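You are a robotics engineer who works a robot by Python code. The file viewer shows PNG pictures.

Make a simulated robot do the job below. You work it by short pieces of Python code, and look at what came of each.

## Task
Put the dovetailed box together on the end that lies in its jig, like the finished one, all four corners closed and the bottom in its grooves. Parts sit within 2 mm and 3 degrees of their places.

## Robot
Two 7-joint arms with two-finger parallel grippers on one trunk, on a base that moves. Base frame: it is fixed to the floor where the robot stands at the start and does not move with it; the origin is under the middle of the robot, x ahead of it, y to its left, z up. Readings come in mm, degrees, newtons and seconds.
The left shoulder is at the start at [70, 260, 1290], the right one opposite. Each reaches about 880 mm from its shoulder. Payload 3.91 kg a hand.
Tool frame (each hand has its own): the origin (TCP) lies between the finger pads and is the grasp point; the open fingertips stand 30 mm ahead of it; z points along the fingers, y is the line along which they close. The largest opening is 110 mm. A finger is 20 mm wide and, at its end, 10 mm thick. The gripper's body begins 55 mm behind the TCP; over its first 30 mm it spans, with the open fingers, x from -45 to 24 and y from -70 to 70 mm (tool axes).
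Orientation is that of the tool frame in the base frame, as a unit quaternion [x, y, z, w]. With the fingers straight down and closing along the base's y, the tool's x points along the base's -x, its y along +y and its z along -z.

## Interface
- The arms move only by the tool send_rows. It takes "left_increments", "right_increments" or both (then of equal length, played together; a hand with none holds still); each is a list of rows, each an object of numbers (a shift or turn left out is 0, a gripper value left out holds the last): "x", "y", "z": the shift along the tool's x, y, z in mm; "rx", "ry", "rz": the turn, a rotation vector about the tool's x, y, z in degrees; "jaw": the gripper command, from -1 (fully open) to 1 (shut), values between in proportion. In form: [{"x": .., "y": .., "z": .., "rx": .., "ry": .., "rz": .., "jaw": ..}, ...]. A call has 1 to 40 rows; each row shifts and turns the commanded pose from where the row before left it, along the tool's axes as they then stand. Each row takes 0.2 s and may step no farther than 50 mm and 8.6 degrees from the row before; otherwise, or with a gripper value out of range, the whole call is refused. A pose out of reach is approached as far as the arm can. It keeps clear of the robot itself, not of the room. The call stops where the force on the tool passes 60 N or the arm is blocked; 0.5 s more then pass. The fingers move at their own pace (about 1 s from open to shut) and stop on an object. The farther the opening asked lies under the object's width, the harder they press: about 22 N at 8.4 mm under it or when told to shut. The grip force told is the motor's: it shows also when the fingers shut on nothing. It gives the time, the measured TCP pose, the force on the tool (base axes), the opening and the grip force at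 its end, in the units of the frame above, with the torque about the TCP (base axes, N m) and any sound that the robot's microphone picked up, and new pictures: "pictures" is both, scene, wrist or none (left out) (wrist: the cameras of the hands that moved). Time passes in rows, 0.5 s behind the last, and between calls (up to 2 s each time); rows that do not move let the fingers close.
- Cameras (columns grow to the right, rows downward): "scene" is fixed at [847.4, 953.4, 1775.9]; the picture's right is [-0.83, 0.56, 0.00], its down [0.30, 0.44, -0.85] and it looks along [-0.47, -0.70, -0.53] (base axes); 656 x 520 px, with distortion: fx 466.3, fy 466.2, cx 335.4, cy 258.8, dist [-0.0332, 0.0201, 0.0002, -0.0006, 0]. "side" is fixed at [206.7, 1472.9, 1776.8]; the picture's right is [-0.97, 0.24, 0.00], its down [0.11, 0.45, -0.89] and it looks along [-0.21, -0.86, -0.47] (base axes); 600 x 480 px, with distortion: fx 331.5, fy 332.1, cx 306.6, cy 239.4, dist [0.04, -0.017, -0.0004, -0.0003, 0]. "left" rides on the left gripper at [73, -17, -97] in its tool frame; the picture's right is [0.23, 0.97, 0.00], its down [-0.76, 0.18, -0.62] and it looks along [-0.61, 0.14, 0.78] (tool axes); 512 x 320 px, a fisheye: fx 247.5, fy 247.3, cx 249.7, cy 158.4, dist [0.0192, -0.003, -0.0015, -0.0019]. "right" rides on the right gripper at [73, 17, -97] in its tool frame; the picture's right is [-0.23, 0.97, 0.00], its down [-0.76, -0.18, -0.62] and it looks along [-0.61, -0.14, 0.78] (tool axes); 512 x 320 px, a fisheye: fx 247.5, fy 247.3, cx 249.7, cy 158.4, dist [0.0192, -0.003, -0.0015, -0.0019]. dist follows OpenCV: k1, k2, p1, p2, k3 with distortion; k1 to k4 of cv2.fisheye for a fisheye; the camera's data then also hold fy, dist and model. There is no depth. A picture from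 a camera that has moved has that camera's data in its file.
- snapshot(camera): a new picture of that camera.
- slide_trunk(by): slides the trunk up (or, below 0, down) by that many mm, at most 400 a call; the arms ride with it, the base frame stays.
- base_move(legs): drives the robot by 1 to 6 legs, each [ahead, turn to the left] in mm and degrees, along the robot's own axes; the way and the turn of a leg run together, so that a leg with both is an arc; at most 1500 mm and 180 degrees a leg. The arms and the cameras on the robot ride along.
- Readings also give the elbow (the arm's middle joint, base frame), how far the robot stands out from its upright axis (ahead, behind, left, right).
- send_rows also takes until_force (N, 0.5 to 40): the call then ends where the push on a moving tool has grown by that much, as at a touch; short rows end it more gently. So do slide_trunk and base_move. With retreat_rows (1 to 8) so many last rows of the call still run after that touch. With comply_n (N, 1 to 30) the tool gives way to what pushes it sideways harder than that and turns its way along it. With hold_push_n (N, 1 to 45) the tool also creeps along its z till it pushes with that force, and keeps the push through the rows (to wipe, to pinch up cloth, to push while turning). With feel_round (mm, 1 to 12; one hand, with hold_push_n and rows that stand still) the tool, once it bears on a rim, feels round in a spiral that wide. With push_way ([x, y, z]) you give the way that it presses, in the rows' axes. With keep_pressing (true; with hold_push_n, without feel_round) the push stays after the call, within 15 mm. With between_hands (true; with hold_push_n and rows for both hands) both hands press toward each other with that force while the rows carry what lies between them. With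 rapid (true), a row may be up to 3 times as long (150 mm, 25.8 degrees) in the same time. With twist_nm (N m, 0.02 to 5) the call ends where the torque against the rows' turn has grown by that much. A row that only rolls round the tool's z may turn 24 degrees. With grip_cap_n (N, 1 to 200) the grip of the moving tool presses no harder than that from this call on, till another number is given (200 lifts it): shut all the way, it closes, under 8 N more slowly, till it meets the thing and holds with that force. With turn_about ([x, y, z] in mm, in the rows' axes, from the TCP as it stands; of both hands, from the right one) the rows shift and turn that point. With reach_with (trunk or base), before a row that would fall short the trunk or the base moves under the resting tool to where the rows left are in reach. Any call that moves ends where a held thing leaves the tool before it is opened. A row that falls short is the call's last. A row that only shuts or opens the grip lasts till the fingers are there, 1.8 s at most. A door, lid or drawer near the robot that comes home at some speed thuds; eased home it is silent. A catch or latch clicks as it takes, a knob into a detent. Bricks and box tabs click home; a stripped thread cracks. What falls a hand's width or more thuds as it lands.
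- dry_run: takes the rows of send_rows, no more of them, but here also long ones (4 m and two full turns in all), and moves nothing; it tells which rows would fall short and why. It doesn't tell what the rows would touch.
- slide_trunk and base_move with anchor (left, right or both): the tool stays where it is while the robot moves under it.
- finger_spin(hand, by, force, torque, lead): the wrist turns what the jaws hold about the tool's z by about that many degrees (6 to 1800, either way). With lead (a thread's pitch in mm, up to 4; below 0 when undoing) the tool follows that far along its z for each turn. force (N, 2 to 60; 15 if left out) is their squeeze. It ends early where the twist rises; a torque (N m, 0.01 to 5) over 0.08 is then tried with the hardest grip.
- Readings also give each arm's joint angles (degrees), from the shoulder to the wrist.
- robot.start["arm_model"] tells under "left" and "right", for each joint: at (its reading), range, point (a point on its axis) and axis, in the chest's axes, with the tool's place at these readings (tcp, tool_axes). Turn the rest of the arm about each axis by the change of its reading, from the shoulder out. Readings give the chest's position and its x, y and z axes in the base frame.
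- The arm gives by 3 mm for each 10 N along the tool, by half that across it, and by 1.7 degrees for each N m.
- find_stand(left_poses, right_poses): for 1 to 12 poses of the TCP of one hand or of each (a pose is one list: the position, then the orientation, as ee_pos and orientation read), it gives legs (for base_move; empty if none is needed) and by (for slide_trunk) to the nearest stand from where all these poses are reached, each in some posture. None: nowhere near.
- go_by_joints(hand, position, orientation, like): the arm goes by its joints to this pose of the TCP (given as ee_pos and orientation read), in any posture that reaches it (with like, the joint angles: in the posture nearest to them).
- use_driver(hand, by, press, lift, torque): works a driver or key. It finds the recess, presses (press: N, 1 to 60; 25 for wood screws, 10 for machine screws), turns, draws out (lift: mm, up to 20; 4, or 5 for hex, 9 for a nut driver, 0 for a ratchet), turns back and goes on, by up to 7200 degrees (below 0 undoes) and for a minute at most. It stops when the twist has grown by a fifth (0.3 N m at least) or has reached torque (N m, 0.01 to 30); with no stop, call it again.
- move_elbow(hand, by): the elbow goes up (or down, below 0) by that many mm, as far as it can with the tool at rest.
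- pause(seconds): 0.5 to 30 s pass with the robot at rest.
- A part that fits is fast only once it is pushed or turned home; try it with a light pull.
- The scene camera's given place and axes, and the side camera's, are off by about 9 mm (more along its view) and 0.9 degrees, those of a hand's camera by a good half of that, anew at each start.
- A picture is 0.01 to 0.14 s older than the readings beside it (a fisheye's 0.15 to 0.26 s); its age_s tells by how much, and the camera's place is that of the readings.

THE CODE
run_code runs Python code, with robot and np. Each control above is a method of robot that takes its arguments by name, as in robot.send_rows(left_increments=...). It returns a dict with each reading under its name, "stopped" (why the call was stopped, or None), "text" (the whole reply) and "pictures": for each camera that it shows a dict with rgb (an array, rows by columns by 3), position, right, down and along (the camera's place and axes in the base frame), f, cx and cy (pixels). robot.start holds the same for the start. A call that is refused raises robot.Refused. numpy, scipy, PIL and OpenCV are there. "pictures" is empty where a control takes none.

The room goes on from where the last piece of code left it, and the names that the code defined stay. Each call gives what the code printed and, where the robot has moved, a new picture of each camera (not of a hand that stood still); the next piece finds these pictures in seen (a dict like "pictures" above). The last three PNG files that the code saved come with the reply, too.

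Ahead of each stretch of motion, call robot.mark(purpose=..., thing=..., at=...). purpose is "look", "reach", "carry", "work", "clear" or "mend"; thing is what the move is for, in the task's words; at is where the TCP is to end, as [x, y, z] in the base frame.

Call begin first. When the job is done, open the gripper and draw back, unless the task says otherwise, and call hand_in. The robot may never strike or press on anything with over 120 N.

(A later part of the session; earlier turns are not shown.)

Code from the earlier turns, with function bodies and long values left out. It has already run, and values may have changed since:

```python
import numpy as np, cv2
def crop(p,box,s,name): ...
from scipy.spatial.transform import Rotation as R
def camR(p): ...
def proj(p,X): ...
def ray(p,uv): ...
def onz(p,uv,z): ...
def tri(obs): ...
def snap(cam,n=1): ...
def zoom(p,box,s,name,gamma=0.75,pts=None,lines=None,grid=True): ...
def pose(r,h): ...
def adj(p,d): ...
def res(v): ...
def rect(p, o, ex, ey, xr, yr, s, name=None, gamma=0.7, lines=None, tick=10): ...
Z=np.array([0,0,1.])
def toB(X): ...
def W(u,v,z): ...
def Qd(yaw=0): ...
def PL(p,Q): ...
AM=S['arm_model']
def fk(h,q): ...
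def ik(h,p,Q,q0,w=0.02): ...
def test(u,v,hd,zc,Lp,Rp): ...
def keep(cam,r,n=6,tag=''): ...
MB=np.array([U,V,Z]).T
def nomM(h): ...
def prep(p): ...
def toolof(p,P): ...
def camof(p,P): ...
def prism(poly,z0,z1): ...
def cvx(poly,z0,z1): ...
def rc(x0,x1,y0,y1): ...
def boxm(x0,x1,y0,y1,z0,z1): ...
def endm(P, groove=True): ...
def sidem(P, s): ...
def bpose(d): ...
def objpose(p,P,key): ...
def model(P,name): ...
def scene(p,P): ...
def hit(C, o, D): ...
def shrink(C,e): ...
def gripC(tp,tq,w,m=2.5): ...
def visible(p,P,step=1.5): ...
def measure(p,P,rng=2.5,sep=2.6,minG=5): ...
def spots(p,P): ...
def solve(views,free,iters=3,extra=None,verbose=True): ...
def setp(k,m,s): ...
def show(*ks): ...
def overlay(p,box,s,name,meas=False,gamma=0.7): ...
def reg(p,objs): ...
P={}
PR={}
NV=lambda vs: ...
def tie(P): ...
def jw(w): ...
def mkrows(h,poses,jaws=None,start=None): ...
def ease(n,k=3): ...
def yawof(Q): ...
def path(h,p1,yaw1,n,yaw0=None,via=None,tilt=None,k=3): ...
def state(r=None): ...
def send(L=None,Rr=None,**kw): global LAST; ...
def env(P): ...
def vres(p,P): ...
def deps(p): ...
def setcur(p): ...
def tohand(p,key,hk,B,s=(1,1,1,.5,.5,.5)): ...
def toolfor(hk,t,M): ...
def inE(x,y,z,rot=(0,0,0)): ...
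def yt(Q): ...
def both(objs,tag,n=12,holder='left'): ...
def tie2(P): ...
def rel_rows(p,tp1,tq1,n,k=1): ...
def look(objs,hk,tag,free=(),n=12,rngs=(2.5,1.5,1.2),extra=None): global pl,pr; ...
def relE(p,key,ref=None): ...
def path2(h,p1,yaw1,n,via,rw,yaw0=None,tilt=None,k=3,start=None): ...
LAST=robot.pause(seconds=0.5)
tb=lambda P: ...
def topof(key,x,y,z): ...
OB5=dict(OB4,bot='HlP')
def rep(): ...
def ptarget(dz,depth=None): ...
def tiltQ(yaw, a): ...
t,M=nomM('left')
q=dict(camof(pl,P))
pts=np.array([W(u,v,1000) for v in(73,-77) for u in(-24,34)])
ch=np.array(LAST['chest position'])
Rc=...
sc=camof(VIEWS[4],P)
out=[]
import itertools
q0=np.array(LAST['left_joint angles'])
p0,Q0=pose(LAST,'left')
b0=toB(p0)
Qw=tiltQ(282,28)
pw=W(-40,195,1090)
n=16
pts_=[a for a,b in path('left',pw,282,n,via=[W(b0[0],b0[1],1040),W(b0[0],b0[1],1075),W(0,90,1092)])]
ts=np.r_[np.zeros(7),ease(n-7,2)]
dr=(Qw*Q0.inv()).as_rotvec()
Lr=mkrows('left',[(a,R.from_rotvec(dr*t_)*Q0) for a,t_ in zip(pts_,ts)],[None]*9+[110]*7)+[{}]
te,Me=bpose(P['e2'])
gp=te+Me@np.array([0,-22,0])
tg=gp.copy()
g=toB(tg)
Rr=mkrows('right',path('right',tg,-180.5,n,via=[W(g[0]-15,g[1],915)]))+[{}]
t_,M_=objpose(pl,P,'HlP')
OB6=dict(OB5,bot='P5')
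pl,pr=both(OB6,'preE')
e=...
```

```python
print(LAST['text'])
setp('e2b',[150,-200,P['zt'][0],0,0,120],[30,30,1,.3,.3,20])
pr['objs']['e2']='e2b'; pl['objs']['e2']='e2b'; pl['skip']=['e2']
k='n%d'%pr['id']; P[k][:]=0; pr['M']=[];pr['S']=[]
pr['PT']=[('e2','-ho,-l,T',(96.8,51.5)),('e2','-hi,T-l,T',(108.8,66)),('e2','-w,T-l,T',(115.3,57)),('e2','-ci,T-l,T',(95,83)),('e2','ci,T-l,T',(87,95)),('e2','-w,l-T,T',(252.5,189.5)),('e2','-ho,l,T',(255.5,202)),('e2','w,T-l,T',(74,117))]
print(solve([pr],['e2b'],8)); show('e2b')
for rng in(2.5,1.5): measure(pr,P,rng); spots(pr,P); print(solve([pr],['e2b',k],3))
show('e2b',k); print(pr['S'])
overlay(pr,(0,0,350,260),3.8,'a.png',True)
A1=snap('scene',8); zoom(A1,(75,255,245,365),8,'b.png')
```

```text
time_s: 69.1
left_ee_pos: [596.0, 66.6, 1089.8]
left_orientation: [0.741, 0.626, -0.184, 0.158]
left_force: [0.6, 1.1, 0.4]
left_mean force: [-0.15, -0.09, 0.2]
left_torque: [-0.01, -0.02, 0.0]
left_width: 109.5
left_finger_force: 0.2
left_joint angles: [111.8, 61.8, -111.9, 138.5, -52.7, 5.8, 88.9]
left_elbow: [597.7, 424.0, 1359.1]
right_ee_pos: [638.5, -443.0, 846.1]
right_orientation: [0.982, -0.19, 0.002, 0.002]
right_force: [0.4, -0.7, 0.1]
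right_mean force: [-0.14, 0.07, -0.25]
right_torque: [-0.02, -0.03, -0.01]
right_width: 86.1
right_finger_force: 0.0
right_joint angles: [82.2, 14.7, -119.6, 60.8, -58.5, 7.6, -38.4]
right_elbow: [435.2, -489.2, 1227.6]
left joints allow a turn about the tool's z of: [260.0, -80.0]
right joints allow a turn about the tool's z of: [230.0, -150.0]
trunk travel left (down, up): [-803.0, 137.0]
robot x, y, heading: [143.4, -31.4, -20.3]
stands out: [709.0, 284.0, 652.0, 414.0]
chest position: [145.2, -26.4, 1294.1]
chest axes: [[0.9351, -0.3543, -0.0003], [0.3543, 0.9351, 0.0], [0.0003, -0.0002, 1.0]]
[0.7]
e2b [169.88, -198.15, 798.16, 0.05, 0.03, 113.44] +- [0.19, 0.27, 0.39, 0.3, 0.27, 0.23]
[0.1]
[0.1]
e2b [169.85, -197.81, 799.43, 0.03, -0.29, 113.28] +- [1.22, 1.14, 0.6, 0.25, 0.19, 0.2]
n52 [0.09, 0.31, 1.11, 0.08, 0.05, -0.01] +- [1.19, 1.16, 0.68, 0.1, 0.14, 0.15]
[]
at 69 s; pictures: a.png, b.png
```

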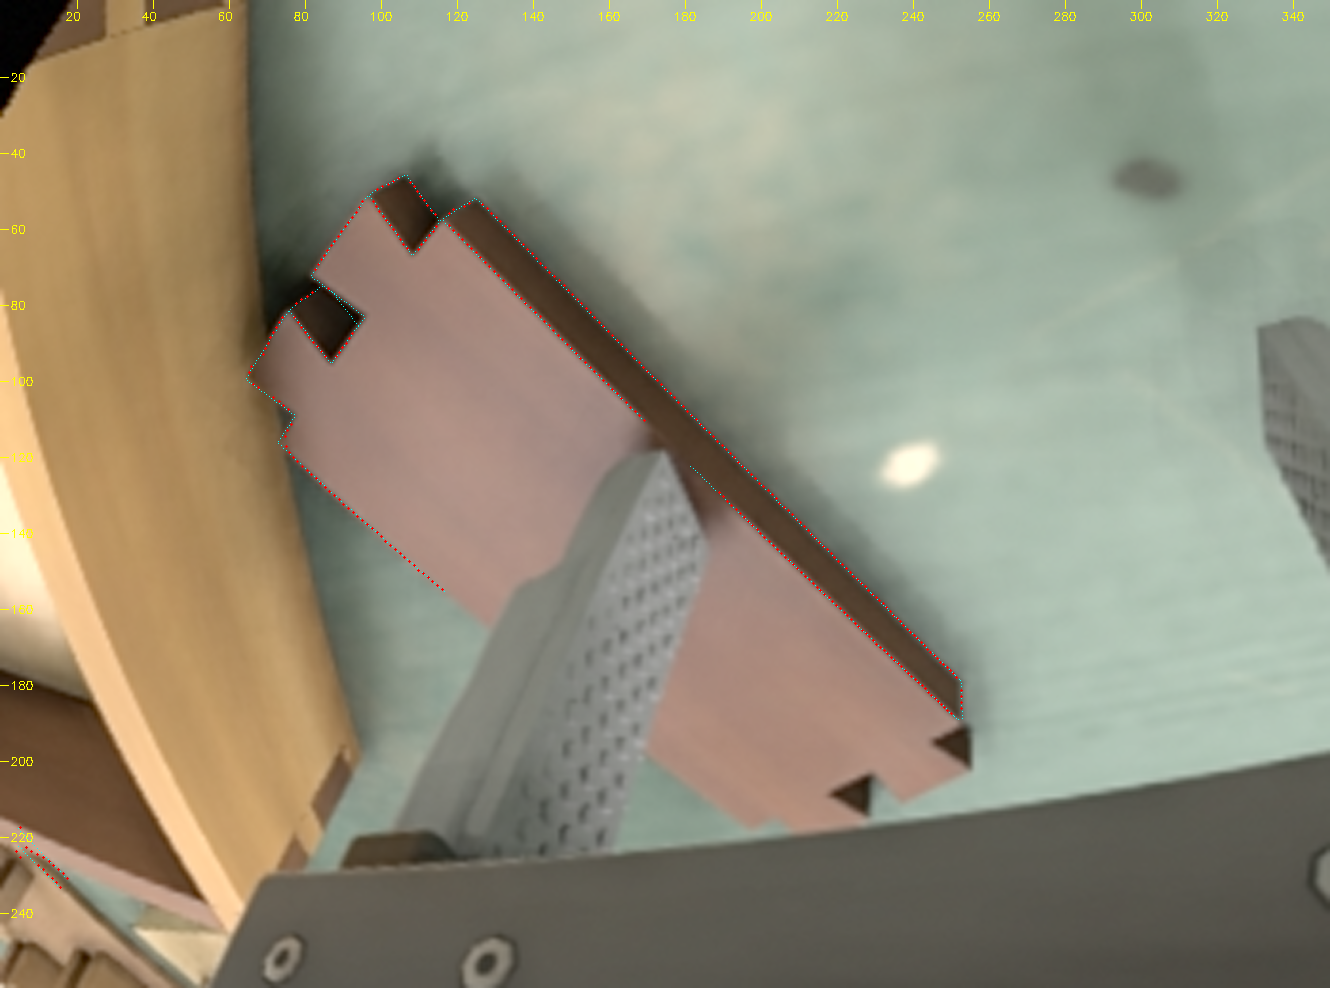

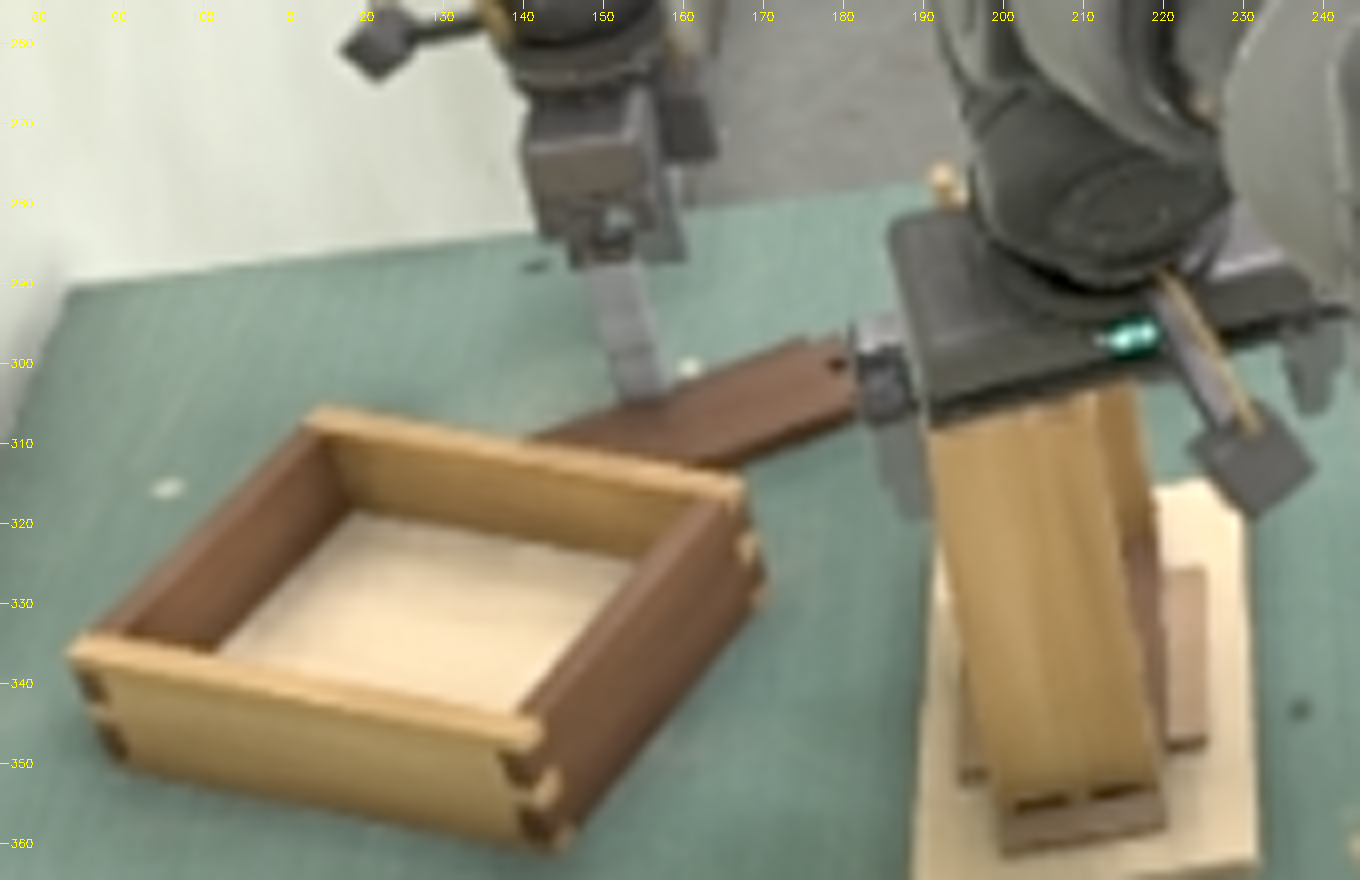

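```python
q=camof(pr,P); wall=toB(onz(q,[(94,197),(80,155),(67,60),(65,10)],P['zt'][0])); print(wall)
te,Me=bpose(P['e2b']); gp=te+Me@np.array([0,-22,0]); yw=P['e2b'][5]-270; Qg=Qd(yw); print(toB(gp),yw)
d=(wall[-1]-wall[0])[:2]; d/=np.linalg.norm(d); nrm=np.array([d[1],-d[0]])
for x in(-12,12):
    c=toB(gp+Qg.apply([x,-(38+17),0])); print('finger corner',c,'gap',(c[:2]-wall[0][:2])@nrm)
setcur(pr); b0=toB(pose(LAST,'right')[0]); g=toB(gp); tg=gp.copy(); tg[2]=846
ps=path('right',tg,yw,7,via=[W(b0[0],b0[1]+8,866),W(g[0],g[1]-8,866)],k=2)
print(np.array([toB(a) for a,b in ps]))
robot.mark(purpose='mend',thing='the second end',at=tg.tolist())
send(None,mkrows('right',ps,[76]*7)+[{},{}])
pr=keep('right',LAST,10,'preE2'); setp('e2c',P['e2b'],[3,3,.5,.2,.2,2]); OB6['e2']='e2c'; reg(pr,OB6); k='n%d'%pr['id']; PR[k]=(np.array([0,0,1.,0,0,0]),np.array([.5,.5,1,.12,.12,.12]))
for rng in(5,3,1.5): measure(pr,P,rng); print(solve([pr],['e2c',k],2))
show('e2c',k)
overlay(pr,(0,0,450,240),3,'a.png',True)
```

```text
[[ 131.9  -94.3  799.4]
 [ 179.7 -115.5  799.4]
 [ 251.7 -154.9  799.4]
 [ 282.  -170.1  799.4]]
[ 190.1 -189.1  799.5] -156.71589383288907
finger corner [ 157.3 -143.3  799.5] gap 32.36386499174288
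finger corner [ 179.3 -133.8  799.5] gap 13.956184213801622
[[ 186.6 -261.   852.3]
 [ 186.9 -252.2  860.4]
 [ 187.8 -235.1  865.5]
 [ 188.9 -217.2  865.4]
 [ 189.7 -200.3  859.7]
 [ 190.  -191.9  851.3]
 [ 190.1 -189.1  846. ]]
left uvz [-40.39, 194.68, 1089.9] yaw -77.06 tilt [-27.37, -6.26] F [0.9, -0.9, -0.7] T [-0.01, -0.02, 0.0] w 109.5 0.0 [112.0, 62.0, -112.0, 138.0, -53.0, 6.0, 89.0]
right uvz [191.07, -188.56, 845.8] yaw -156.90 tilt [0.32, 0.13] F [0.1, 0.3, 0.6] T [0.01, 0.03, -0.04] w 76.0 0.0 [82.0, 4.0, -124.0, 54.0, -56.0, 13.0, -56.0]
stopped None t 70.9 []
[0.4]
[0.2]
[0.1]
e2c [170.94, -198.94, 799.63, 0.04, -0.36, 113.22] +- [0.42, 0.43, 0.38, 0.19, 0.19, 0.12]
n53 [-0.26, -0.0, 0.55, -0.01, 0.01, 0.02] +- [0.39, 0.46, 0.38, 0.07, 0.11, 0.08]
at 71 s; pictures: scene, right, side, a.png
```

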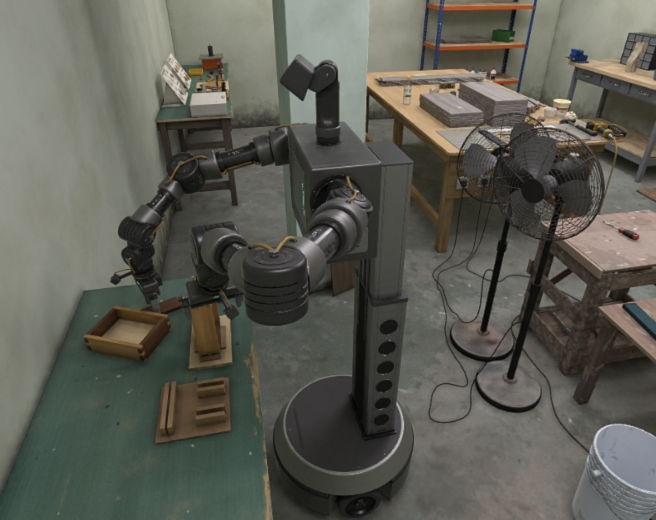

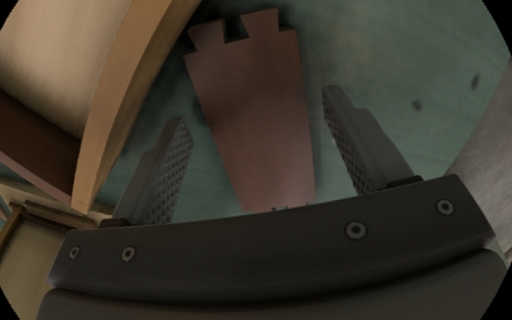

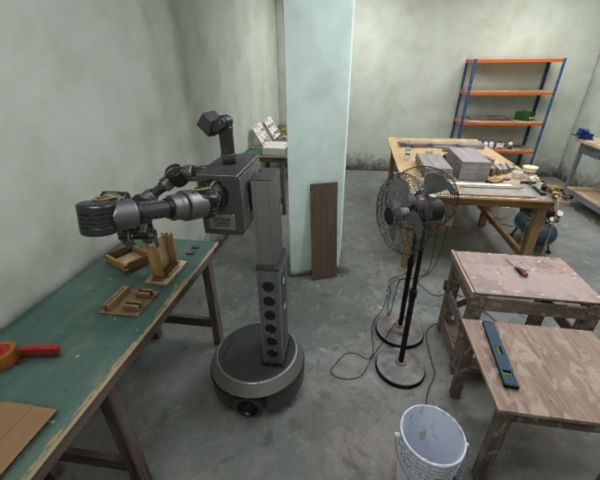

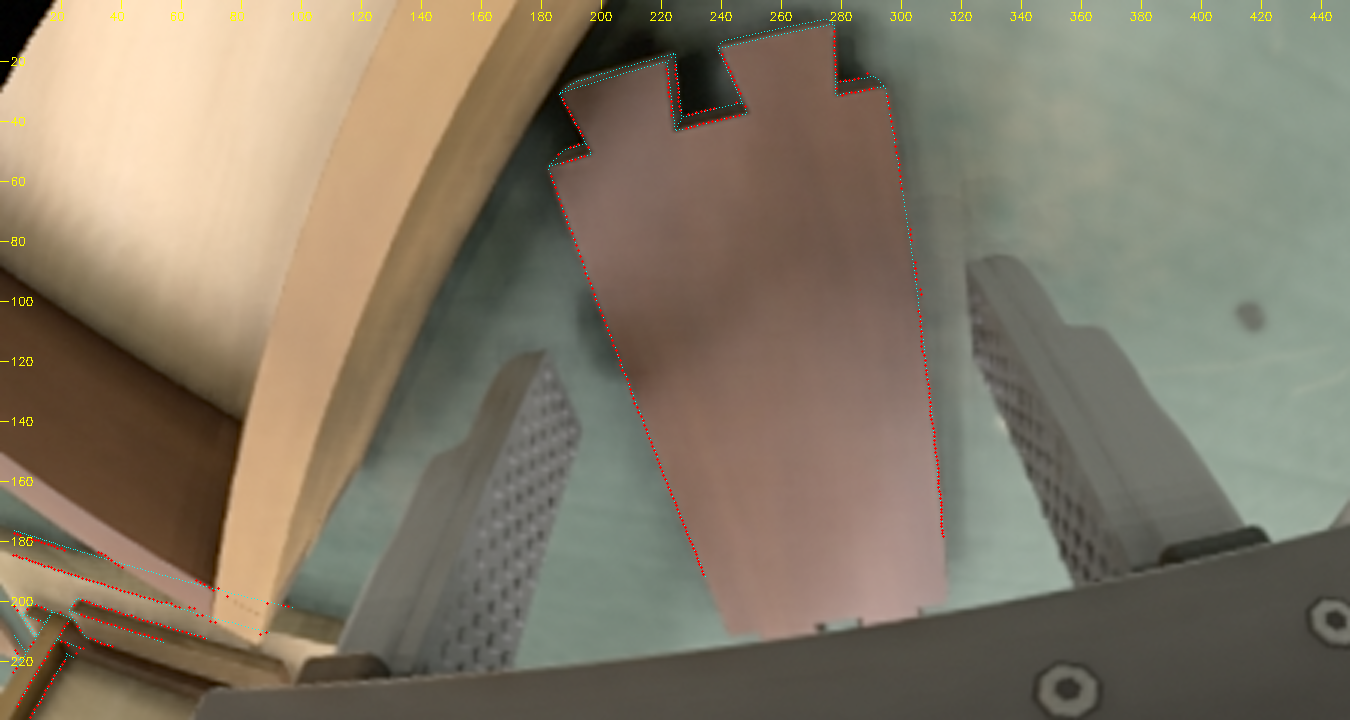

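```python
te,Me=bpose(P['e2c']); gp=te+Me@np.array([0,-22,0]); gp[2]=P['zt'][0]+32.0
robot.mark(purpose='reach',thing='the second end',at=gp.tolist())
send(None,rel_rows(pr,gp,Qd(P['e2c'][5]-270),4),until_force=5)
if not LAST['stopped']: send(None,[{'jaw':1.0}])
pr=keep('right',LAST,10,'gripE'); reg(pr,OB6); k='n%d'%pr['id']; PR[k]=(np.array([0,0,.6,0,0,0]),np.array([.7,.7,1,.12,.12,.12])); pr['skip']=['jig','fence','e1','A','B','bot','rack']
tohand(pr,'e2c','HrE',[[0,-1,0],[-1,0,0],[0,0,-1]],s=(2,2,1,.7,.7,1))
pr['objs']['e2']='HrE'
for rng in(5,3,1.5): measure(pr,P,rng); print(solve([pr],['HrE'],2))
show('HrE')
overlay(pr,(0,0,450,240),3,'a.png',True)
```

```text
left uvz [-40.37, 194.9, 1089.8] yaw -77.06 tilt [-27.37, -6.26] F [0.1, 0.6, -0.1] T [0.03, -0.02, -0.04] w 109.5 0.0 [112.0, 62.0, -112.0, 138.0, -53.0, 6.0, 89.0]
right uvz [190.15, -190.85, 831.5] yaw -156.78 tilt [-0.42, -0.17] F [-0.4, -0.5, 0.7] T [0.06, -0.02, 0.0] w 76.0 0.0 [81.0, 3.0, -125.0, 52.0, -56.0, 13.0, -56.0]
stopped None t 72.2 []
left uvz [-40.31, 195.03, 1089.8] yaw -77.06 tilt [-27.37, -6.26] F [0.4, 0.1, 0.1] T [-0.04, 0.02, 0.0] w 109.5 0.1 [112.0, 62.0, -112.0, 138.0, -53.0, 6.0, 89.0]
right uvz [190.8, -190.6, 830.6] yaw -156.67 tilt [-0.42, -0.17] F [0.6, 0.4, -0.6] T [-0.01, -0.02, 0.0] w 57.5 21.7 [81.0, 3.0, -126.0, 52.0, -56.0, 13.0, -56.0]
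stopped None t 73.6 []
HrE [0.86, 21.4, -31.33, -0.22, -0.7, -0.1] +- 0
[0.7]
[0.1]
[0.1]
HrE [-0.22, 22.19, -31.45, -0.15, -0.65, -0.2] +- [0.12, 0.11, 0.41, 0.36, 0.4, 0.08]
at 74 s; pictures: scene, right, side, a.png
```

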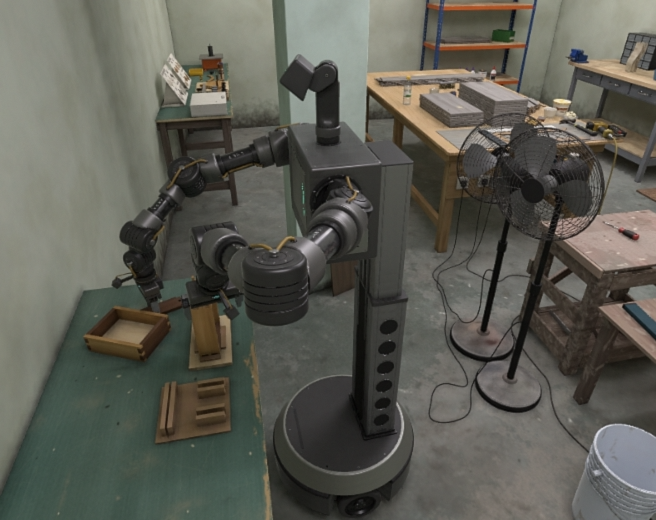

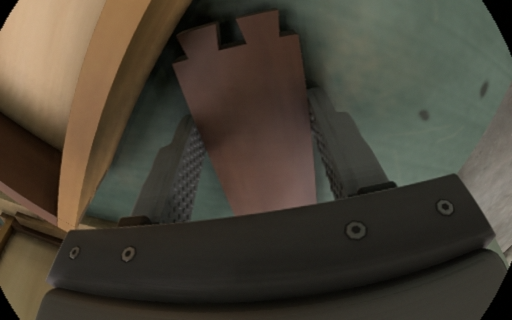

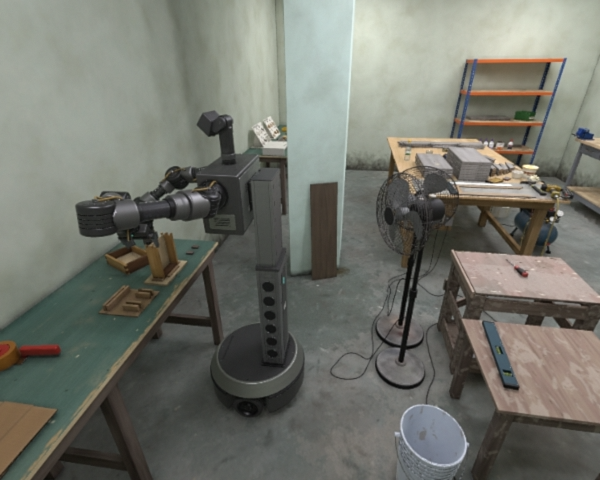

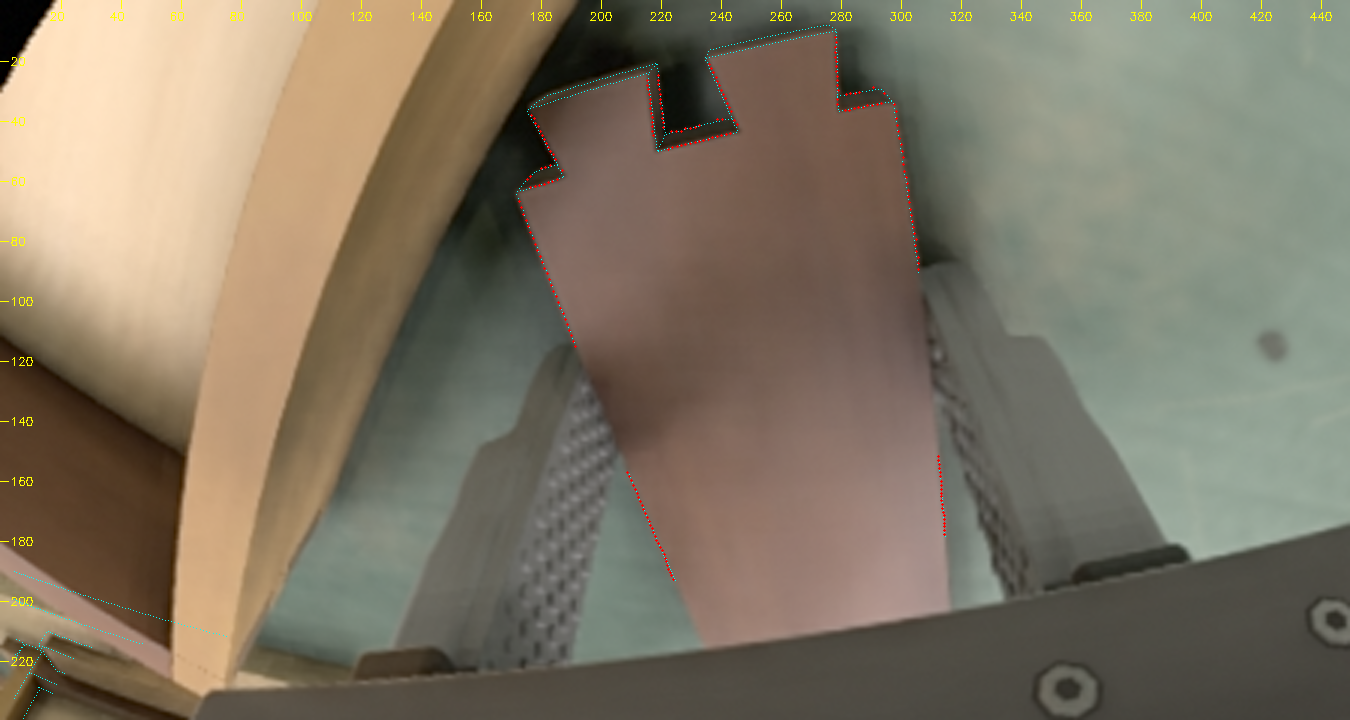

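```python
p0,Q0=pose(LAST,'right'); b0=toB(p0); tg=W(168,-215,975); n=12
pts_=[a for a,b in path('right',tg,0,n,via=[W(b0[0]-3,b0[1]-6,b0[2]+14),W(b0[0]-8,b0[1]-16,900)],k=2)]
ts=np.r_[np.zeros(4),ease(8,1)]
ps=[(a,Q0*R.from_euler('x',55*t_,degrees=True)) for a,t_ in zip(pts_,ts)]
print(np.array([toB(a) for a in pts_]))
rows=mkrows('right',ps)+[{}]
dr=robot.dry_run(right_increments=rows)['text']; print(dr)
if dr.startswith('every'):
    robot.mark(purpose='look',thing='the second end',at=tg.tolist())
    send(None,rows)
    OB7=dict(OB6,e2='HrE'); pl,pr=both(OB7,'under',16)
    t_,M_=objpose(pr,P,'HrE'); A1=snap('scene',16)
    for p,nm,s in((pl,'a.png',10),(A1,'b.png',14)):
        q=camof(pl,P) if p is pl else sc
        mk=proj(q,[t_+M_@np.array([x,y,0]) for x,y in[(16.5,-68),(16.5,68),(-16.5,-68),(-16.5,68)]]); print(mk)
        c=mk.mean(0).astype(int); h=55 if p is pl else 40
        zoom(p,(c[0]-h,c[1]-h*2//3,c[0]+h,c[1]+h*2//3),s,nm,gamma=0.5,pts=mk[:2])
```

```text
[[ 189.9 -192.4  835.1]
 [ 188.4 -195.4  844.5]
 [ 186.6 -198.9  858.8]
 [ 185.2 -201.8  873.3]
 [ 183.5 -204.1  887.9]
 [ 181.3 -206.2  902.4]
 [ 178.9 -208.1  917. ]
 [ 176.3 -209.9  931.5]
 [ 173.6 -211.7  946. ]
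 [ 170.8 -213.4  960.5]
 [ 169.  -214.5  970.2]
 [ 168.  -215.   975. ]]
every row is in reach
left uvz [-40.13, 194.57, 1089.8] yaw -77.06 tilt [-27.37, -6.26] F [0.1, -0.3, 0.1] T [0.01, 0.03, 0.01] w 109.5 0.0 [112.0, 62.0, -112.0, 138.0, -53.0, 6.0, 89.0]
right uvz [168.11, -216.2, 975.4] yaw -157.34 tilt [50.2, 21.26] F [0.1, -0.7, 0.0] T [0.01, 0.0, 0.01] w 57.5 22.0 [83.0, 25.0, -110.0, 54.0, -51.0, 61.0, -70.0]
stopped None t 76.3 []
[[287.6 187.1]
 [228.4 181.1]
 [287.  178.6]
 [230.5 172.9]]
[[139.3 273.8]
 [182.1 259.8]
 [139.5 278.2]
 [181.5 264.2]]
at 76 s; pictures: scene, right, side, a.png, b.png
```

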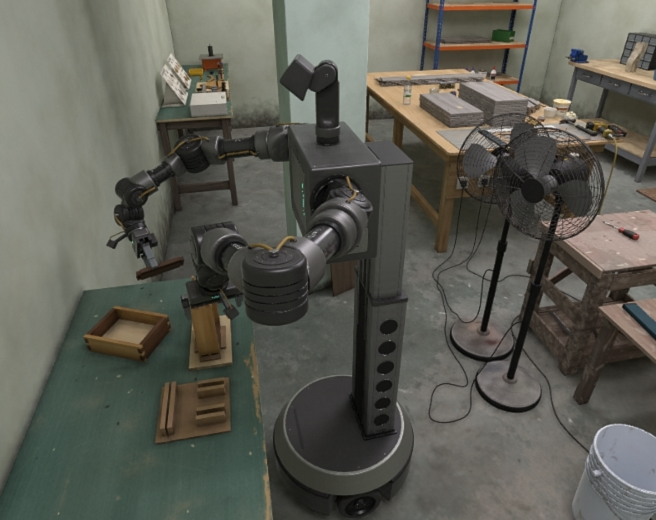

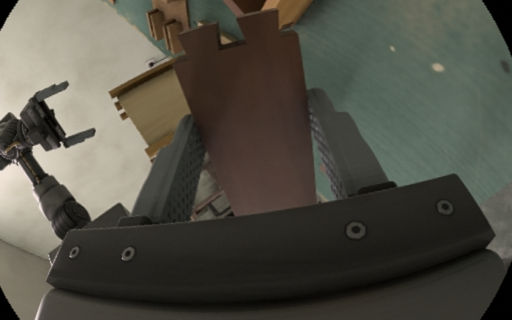

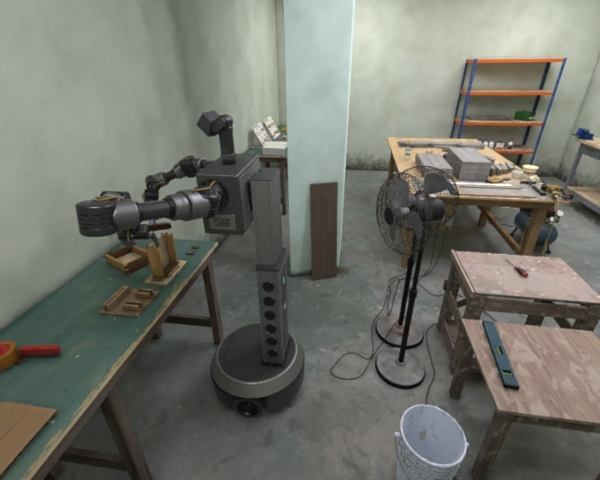

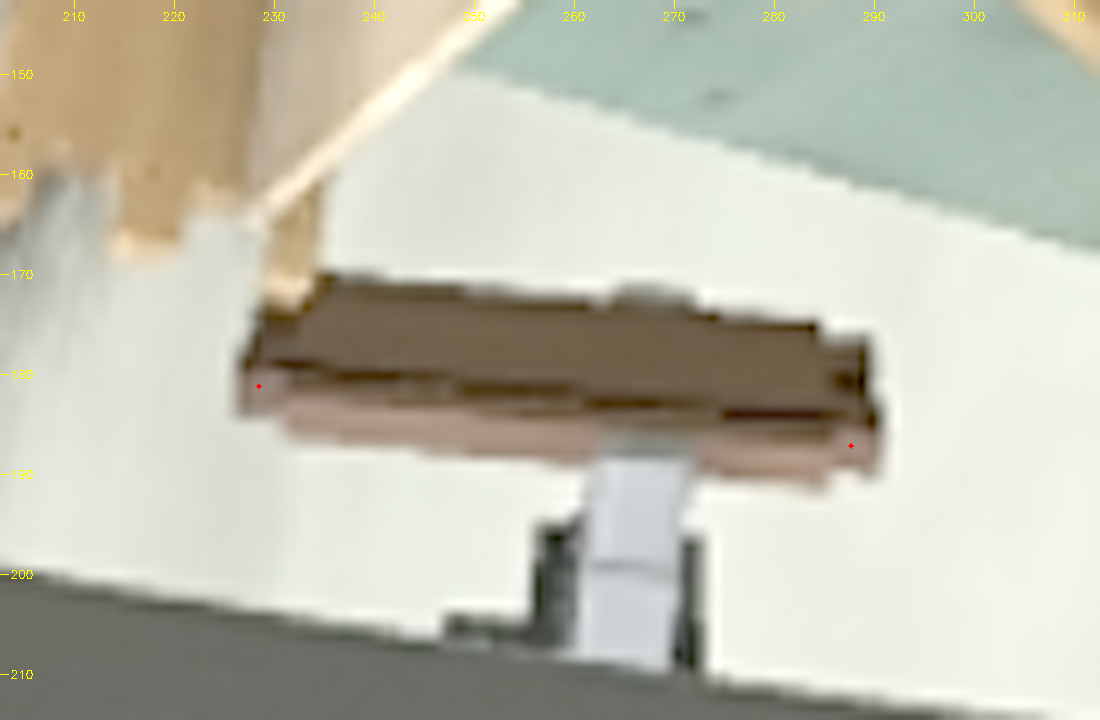

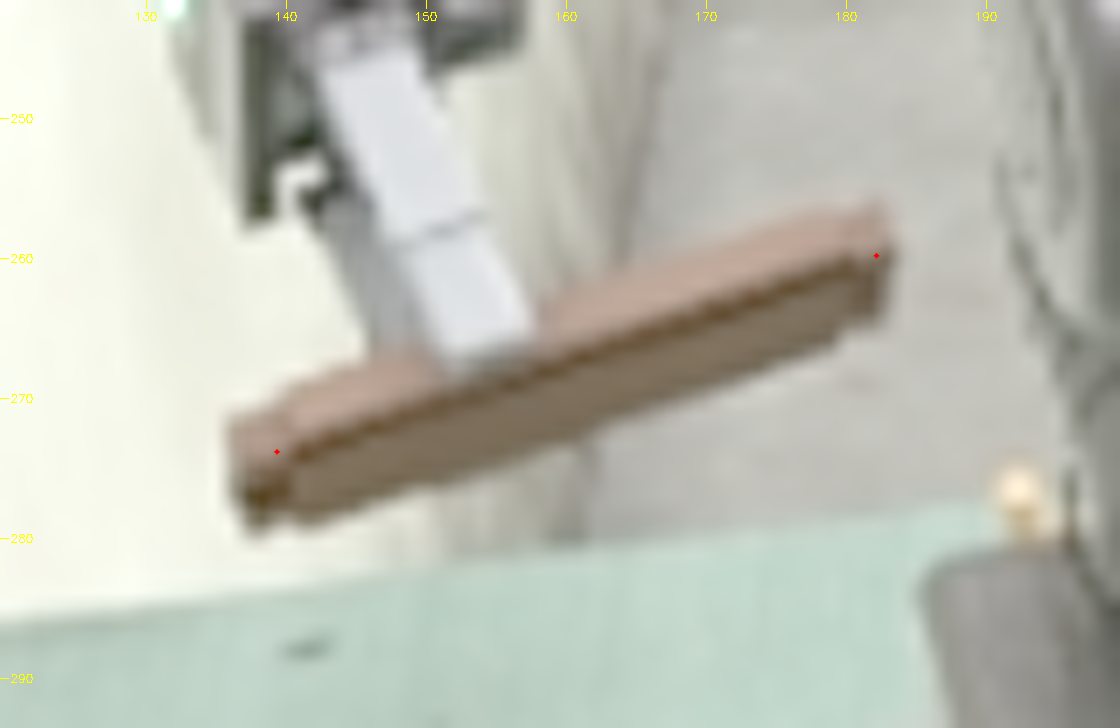

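```python
def ttarget(dz,A_='A4',B_='B4'):
    zs=P['Ls'][0]-12; a=topof(A_,0,0,zs+6); b=topof(B_,0,0,zs+6); c=(a+b)/2-Z*6; d=b-a; d[2]=0; d/=np.linalg.norm(d)
    return c+Z*dz,np.array([np.cross(d,Z),d,Z]).T
tp,tq=toolfor('HrE',*ttarget(21)); print(toB(tp),yt(tq))
p0,Q0=pose(LAST,'right'); b0=toB(p0); t1=toB(tp); n=21
pts_=[a for a,b in path('right',tp,0,n,via=[W(150,-205,1065),W(40,-70,1075),W(t1[0],t1[1],1062)])]
# unroll first, turn throughout
Qa=Q0*R.from_euler('x',-55,degrees=True); dr=(tq*Qa.inv()).as_rotvec(); print(np.degrees(MB.T@dr))
ty=np.r_[ease(19,3),1,1]; tr=np.r_[ease(13,2),np.ones(8)]
ps=[(a,R.from_rotvec(dr*y_)*Qa*R.from_euler('x',55*(1-r_),degrees=True)) for a,y_,r_ in zip(pts_,ty,tr)]
G=np.array([[x,y,z] for x in(-97,-60,-20,20,53) for y in(-29,0,29) for z in(19,31.5)]+[[0,45,30],[0,-45,30]])
for a,Q in ps:
    g=toB(a+Q.apply(G)); m=(g[:,0]>-50)&(g[:,0]<62)&(np.abs(g[:,1])<105); print(toB(a),g[m,2].min().round(1) if m.any() else '-')
rows=mkrows('right',ps)+[{},{}]
print(max(np.linalg.norm([r_.get(k,0) for k in('rx','ry','rz')]) for r_ in rows))
print(robot.dry_run(right_increments=rows)['text'])
```

```text
[   5.6  -24.5 1040.8] (np.float64(89.19994451841656), array([0.2, 0.6, 0. ]))
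[  -0.     0.3 -114.2]
[ 167.2 -215.6  979.6] -
[ 165.3 -214.3  988.1] -
[ 161.8 -211.6 1000.4] -
[ 156.2 -206.6 1016.2] -
[ 149.3 -199.8 1030.8] -
[ 141.  -191.2 1043.5] -
[ 131.6 -180.8 1053.9] -
[ 121.2 -168.9 1061.6] 1041.7
[ 110.4 -156.2 1066.7] 1036.3
[  99.4 -142.9 1069.5] 1033.8
[  88.4 -129.3 1070.6] 1037.1
[  77.3 -115.8 1071.4] 1039.4
[  66.3 -102.2 1071.9] 1040.3
[  55.4  -88.6 1072.2] 1040.5
[  44.4  -74.9 1072. ] 1040.3
[  33.6  -61.2 1071. ] 1039.2
[  23.   -47.5 1068.6] 1036.6
[  13.2  -34.5 1062.4] 1030.4
[   7.6  -27.1 1053.3] 1021.4
[   5.8  -24.8 1045.1] 1013.1
[   5.6  -24.5 1040.8] 1008.8
8.713241385783235
every row is in reach
at 76 s; pictures: scene, side
```

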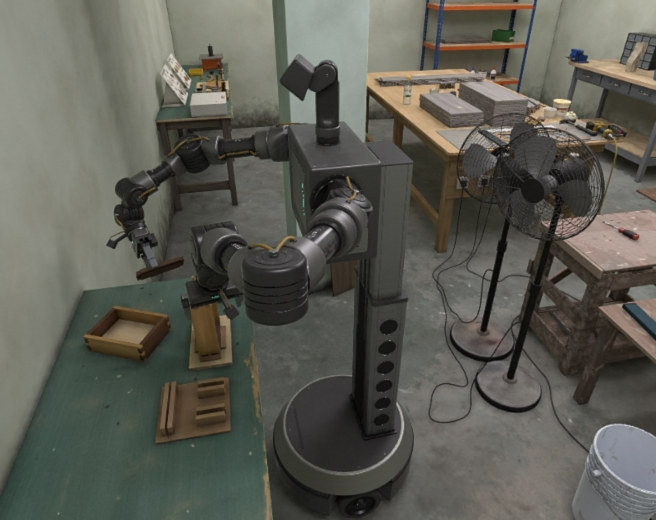

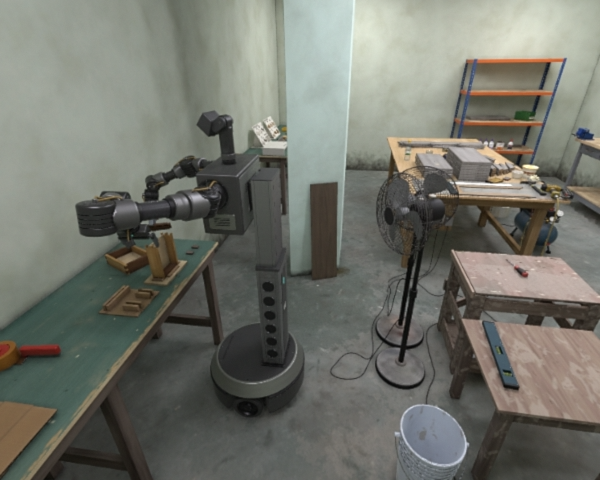

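```python
tr=np.r_[ease(15,2),np.ones(6)]
ps=[(a,R.from_rotvec(dr*y_)*Qa*R.from_euler('x',55*(1-r_),degrees=True)) for a,y_,r_ in zip(pts_,ty,tr)]
for a,Q in ps:
    g=toB(a+Q.apply(G)); m=(g[:,0]>-50)&(g[:,0]<62)&(np.abs(g[:,1])<105)
    assert (not m.any()) or g[m,2].min()>1008
rows=mkrows('right',ps)+[{},{}]
robot.mark(purpose='carry',thing='the second end',at=tp.tolist())
send(None,rows)
for k in('A4','B4'): PR[k]=(P[k].copy(),np.array([.4,.4,.3,.3,.25,.3]))
PR['HrE']=(P['HrE'].copy(),np.array([.3,.5,.6,.6,.6,.2]))
pl,pr=both(OB7,'hovE',12)
k='n%d'%pl['id']; P[k]=P['n51'].copy(); PR[k]=(P[k].copy(),np.array([1.2,1.2,1.2,.15,.15,.15])); k='n%d'%pr['id']; PR[k]=(np.zeros(6),np.array([1.5,1.5,1.5,.2,.2,.2]))
overlay(pl,(170,60,330,200),8,'a.png');overlay(pr,(130,0,350,130),6,'b.png')
```

```text
left uvz [-40.44, 195.09, 1089.8] yaw -77.06 tilt [-27.37, -6.26] F [1.0, 1.6, 0.3] T [0.01, 0.02, -0.01] w 109.5 0.1 [113.0, 62.0, -113.0, 138.0, -52.0, 6.0, 89.0]
right uvz [5.88, -24.84, 1041.8] yaw 89.07 tilt [0.4, 0.98] F [-0.3, -0.4, -0.3] T [-0.02, 0.01, 0.0] w 57.5 21.6 [105.0, -4.0, -106.0, 101.0, -69.0, 12.0, 107.0]
stopped None t 81.0 []
at 81 s; pictures: scene, right, side, a.png, b.png
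```

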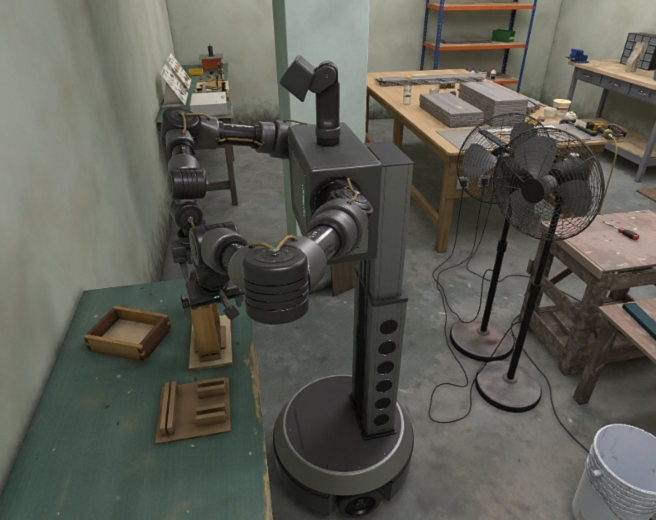

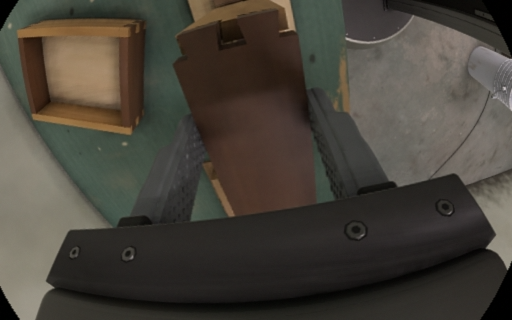

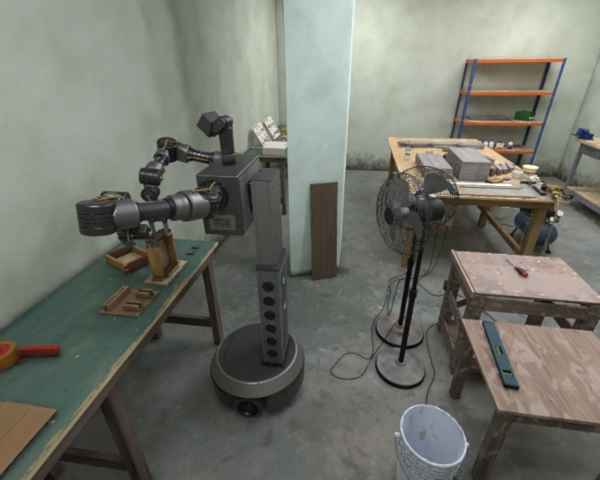

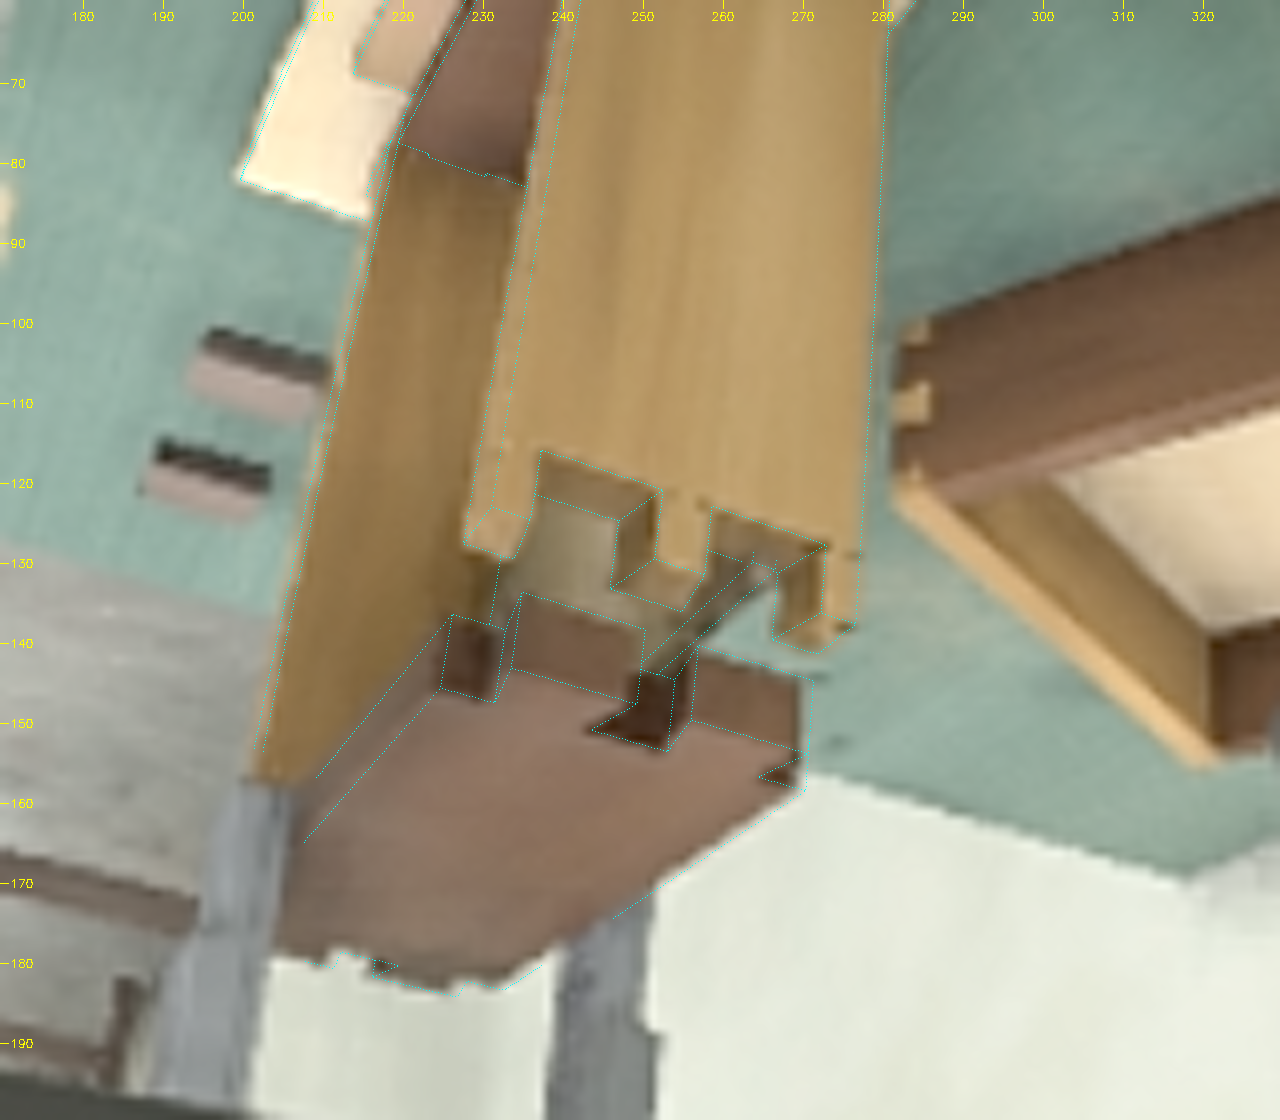

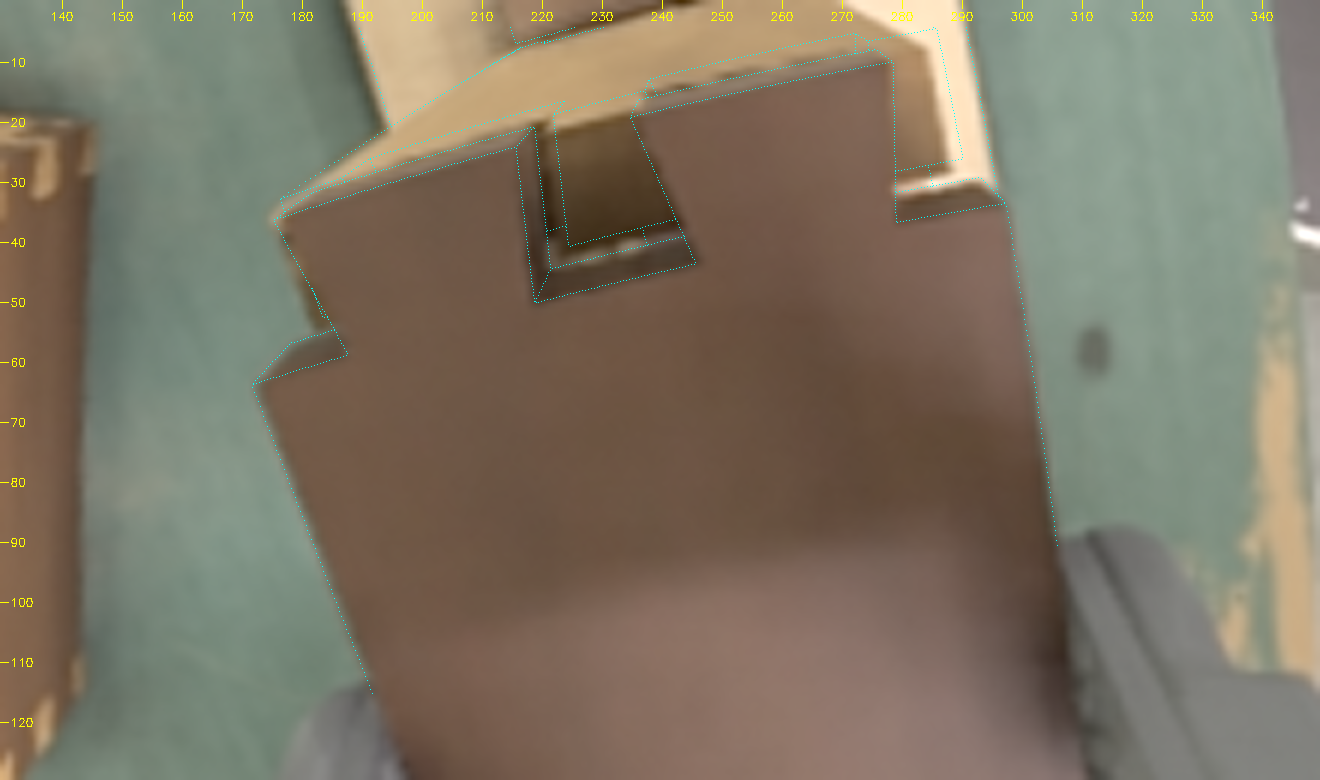

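```python
pr['PT']=[('A','-w,-t,L',(283.8,7.3)),('A','-w,t,L',(287.8,28)),('A','co-c,-t,L',(222,21.3)),('A','w,-t,L',(174.2,36))]; pr['sig']=0.8
fr=NV([pl,pr])+['HrE','A4','B4','P5']
measure(pr,P,1.5); pr['M']=[m for m in pr['M'] if m[0]=='e2']; measure(pl,P,2)
solve([pl,pr],fr,3)
def repT():
    t,M=objpose(pr,P,'HrE')
    for key,s in((pl['objs']['A'],-1),(pl['objs']['B'],1)):
        c=t+M@np.array([0,s*69,0]); ts,Ms=bpose(P[key]); print(key,'socket vs pin',np.round(Ms.T@(c-ts)-[0,0,P['Ls'][0]-12],2).tolist(),'rot',np.round(R.from_matrix(Ms.T@M).as_rotvec(degrees=True),2).tolist())
    ts,Ms=bpose(P[pl['objs']['bot']]); print('groove vs bottom',[np.round(Ms.T@(t+M@np.array([16.5,y,0])-ts)-[0,y,P['botd'][2]],2).tolist() for y in(-67,67)])
for rng in(2,1.5,1.2):
    for p in(pl,pr): measure(p,P,rng); spots(p,P)
    e=solve([pl,pr],fr,2)
print(e); show(*fr); repT()
overlay(pl,(170,60,330,200),8,'a.png',True);overlay(pr,(130,0,350,130),6,'b.png',True)
```

```text
[0.2 0.2]
n57 [-0.19, 1.96, -0.99, -0.07, -0.1, 0.07] +- [0.56, 0.48, 0.48, 0.09, 0.09, 0.09]
n58 [-1.07, 0.28, -0.15, 0.14, -0.18, -0.09] +- [0.38, 0.5, 0.27, 0.12, 0.09, 0.08]
HrE [-0.25, 22.38, -31.4, -0.13, -0.66, -0.25] +- [0.1, 0.08, 0.26, 0.18, 0.3, 0.09]
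A4 [5.03, -70.45, 811.7, 0.0, -0.23, -0.73] +- [0.36, 0.31, 0.26, 0.14, 0.14, 0.22]
B4 [7.17, 67.3, 811.74, -0.05, -0.04, -0.59] +- [0.32, 0.37, 0.27, 0.19, 0.13, 0.27]
P5 [22.68, -1.53, 818.24, 0.13, -0.23, -1.0] +- [0.4, 0.5, 0.5, 0.2, 0.3, 0.3]
A4 socket vs pin [-1.03, -1.48, 22.02] rot [0.36, 0.44, -0.5]
B4 socket vs pin [-0.86, -1.46, 22.85] rot [0.42, 0.25, -0.64]
groove vs bottom [[-0.98, -1.35, 19.67], [-0.43, -1.35, 20.21]]
at 81 s; pictures: a.png, b.png
```

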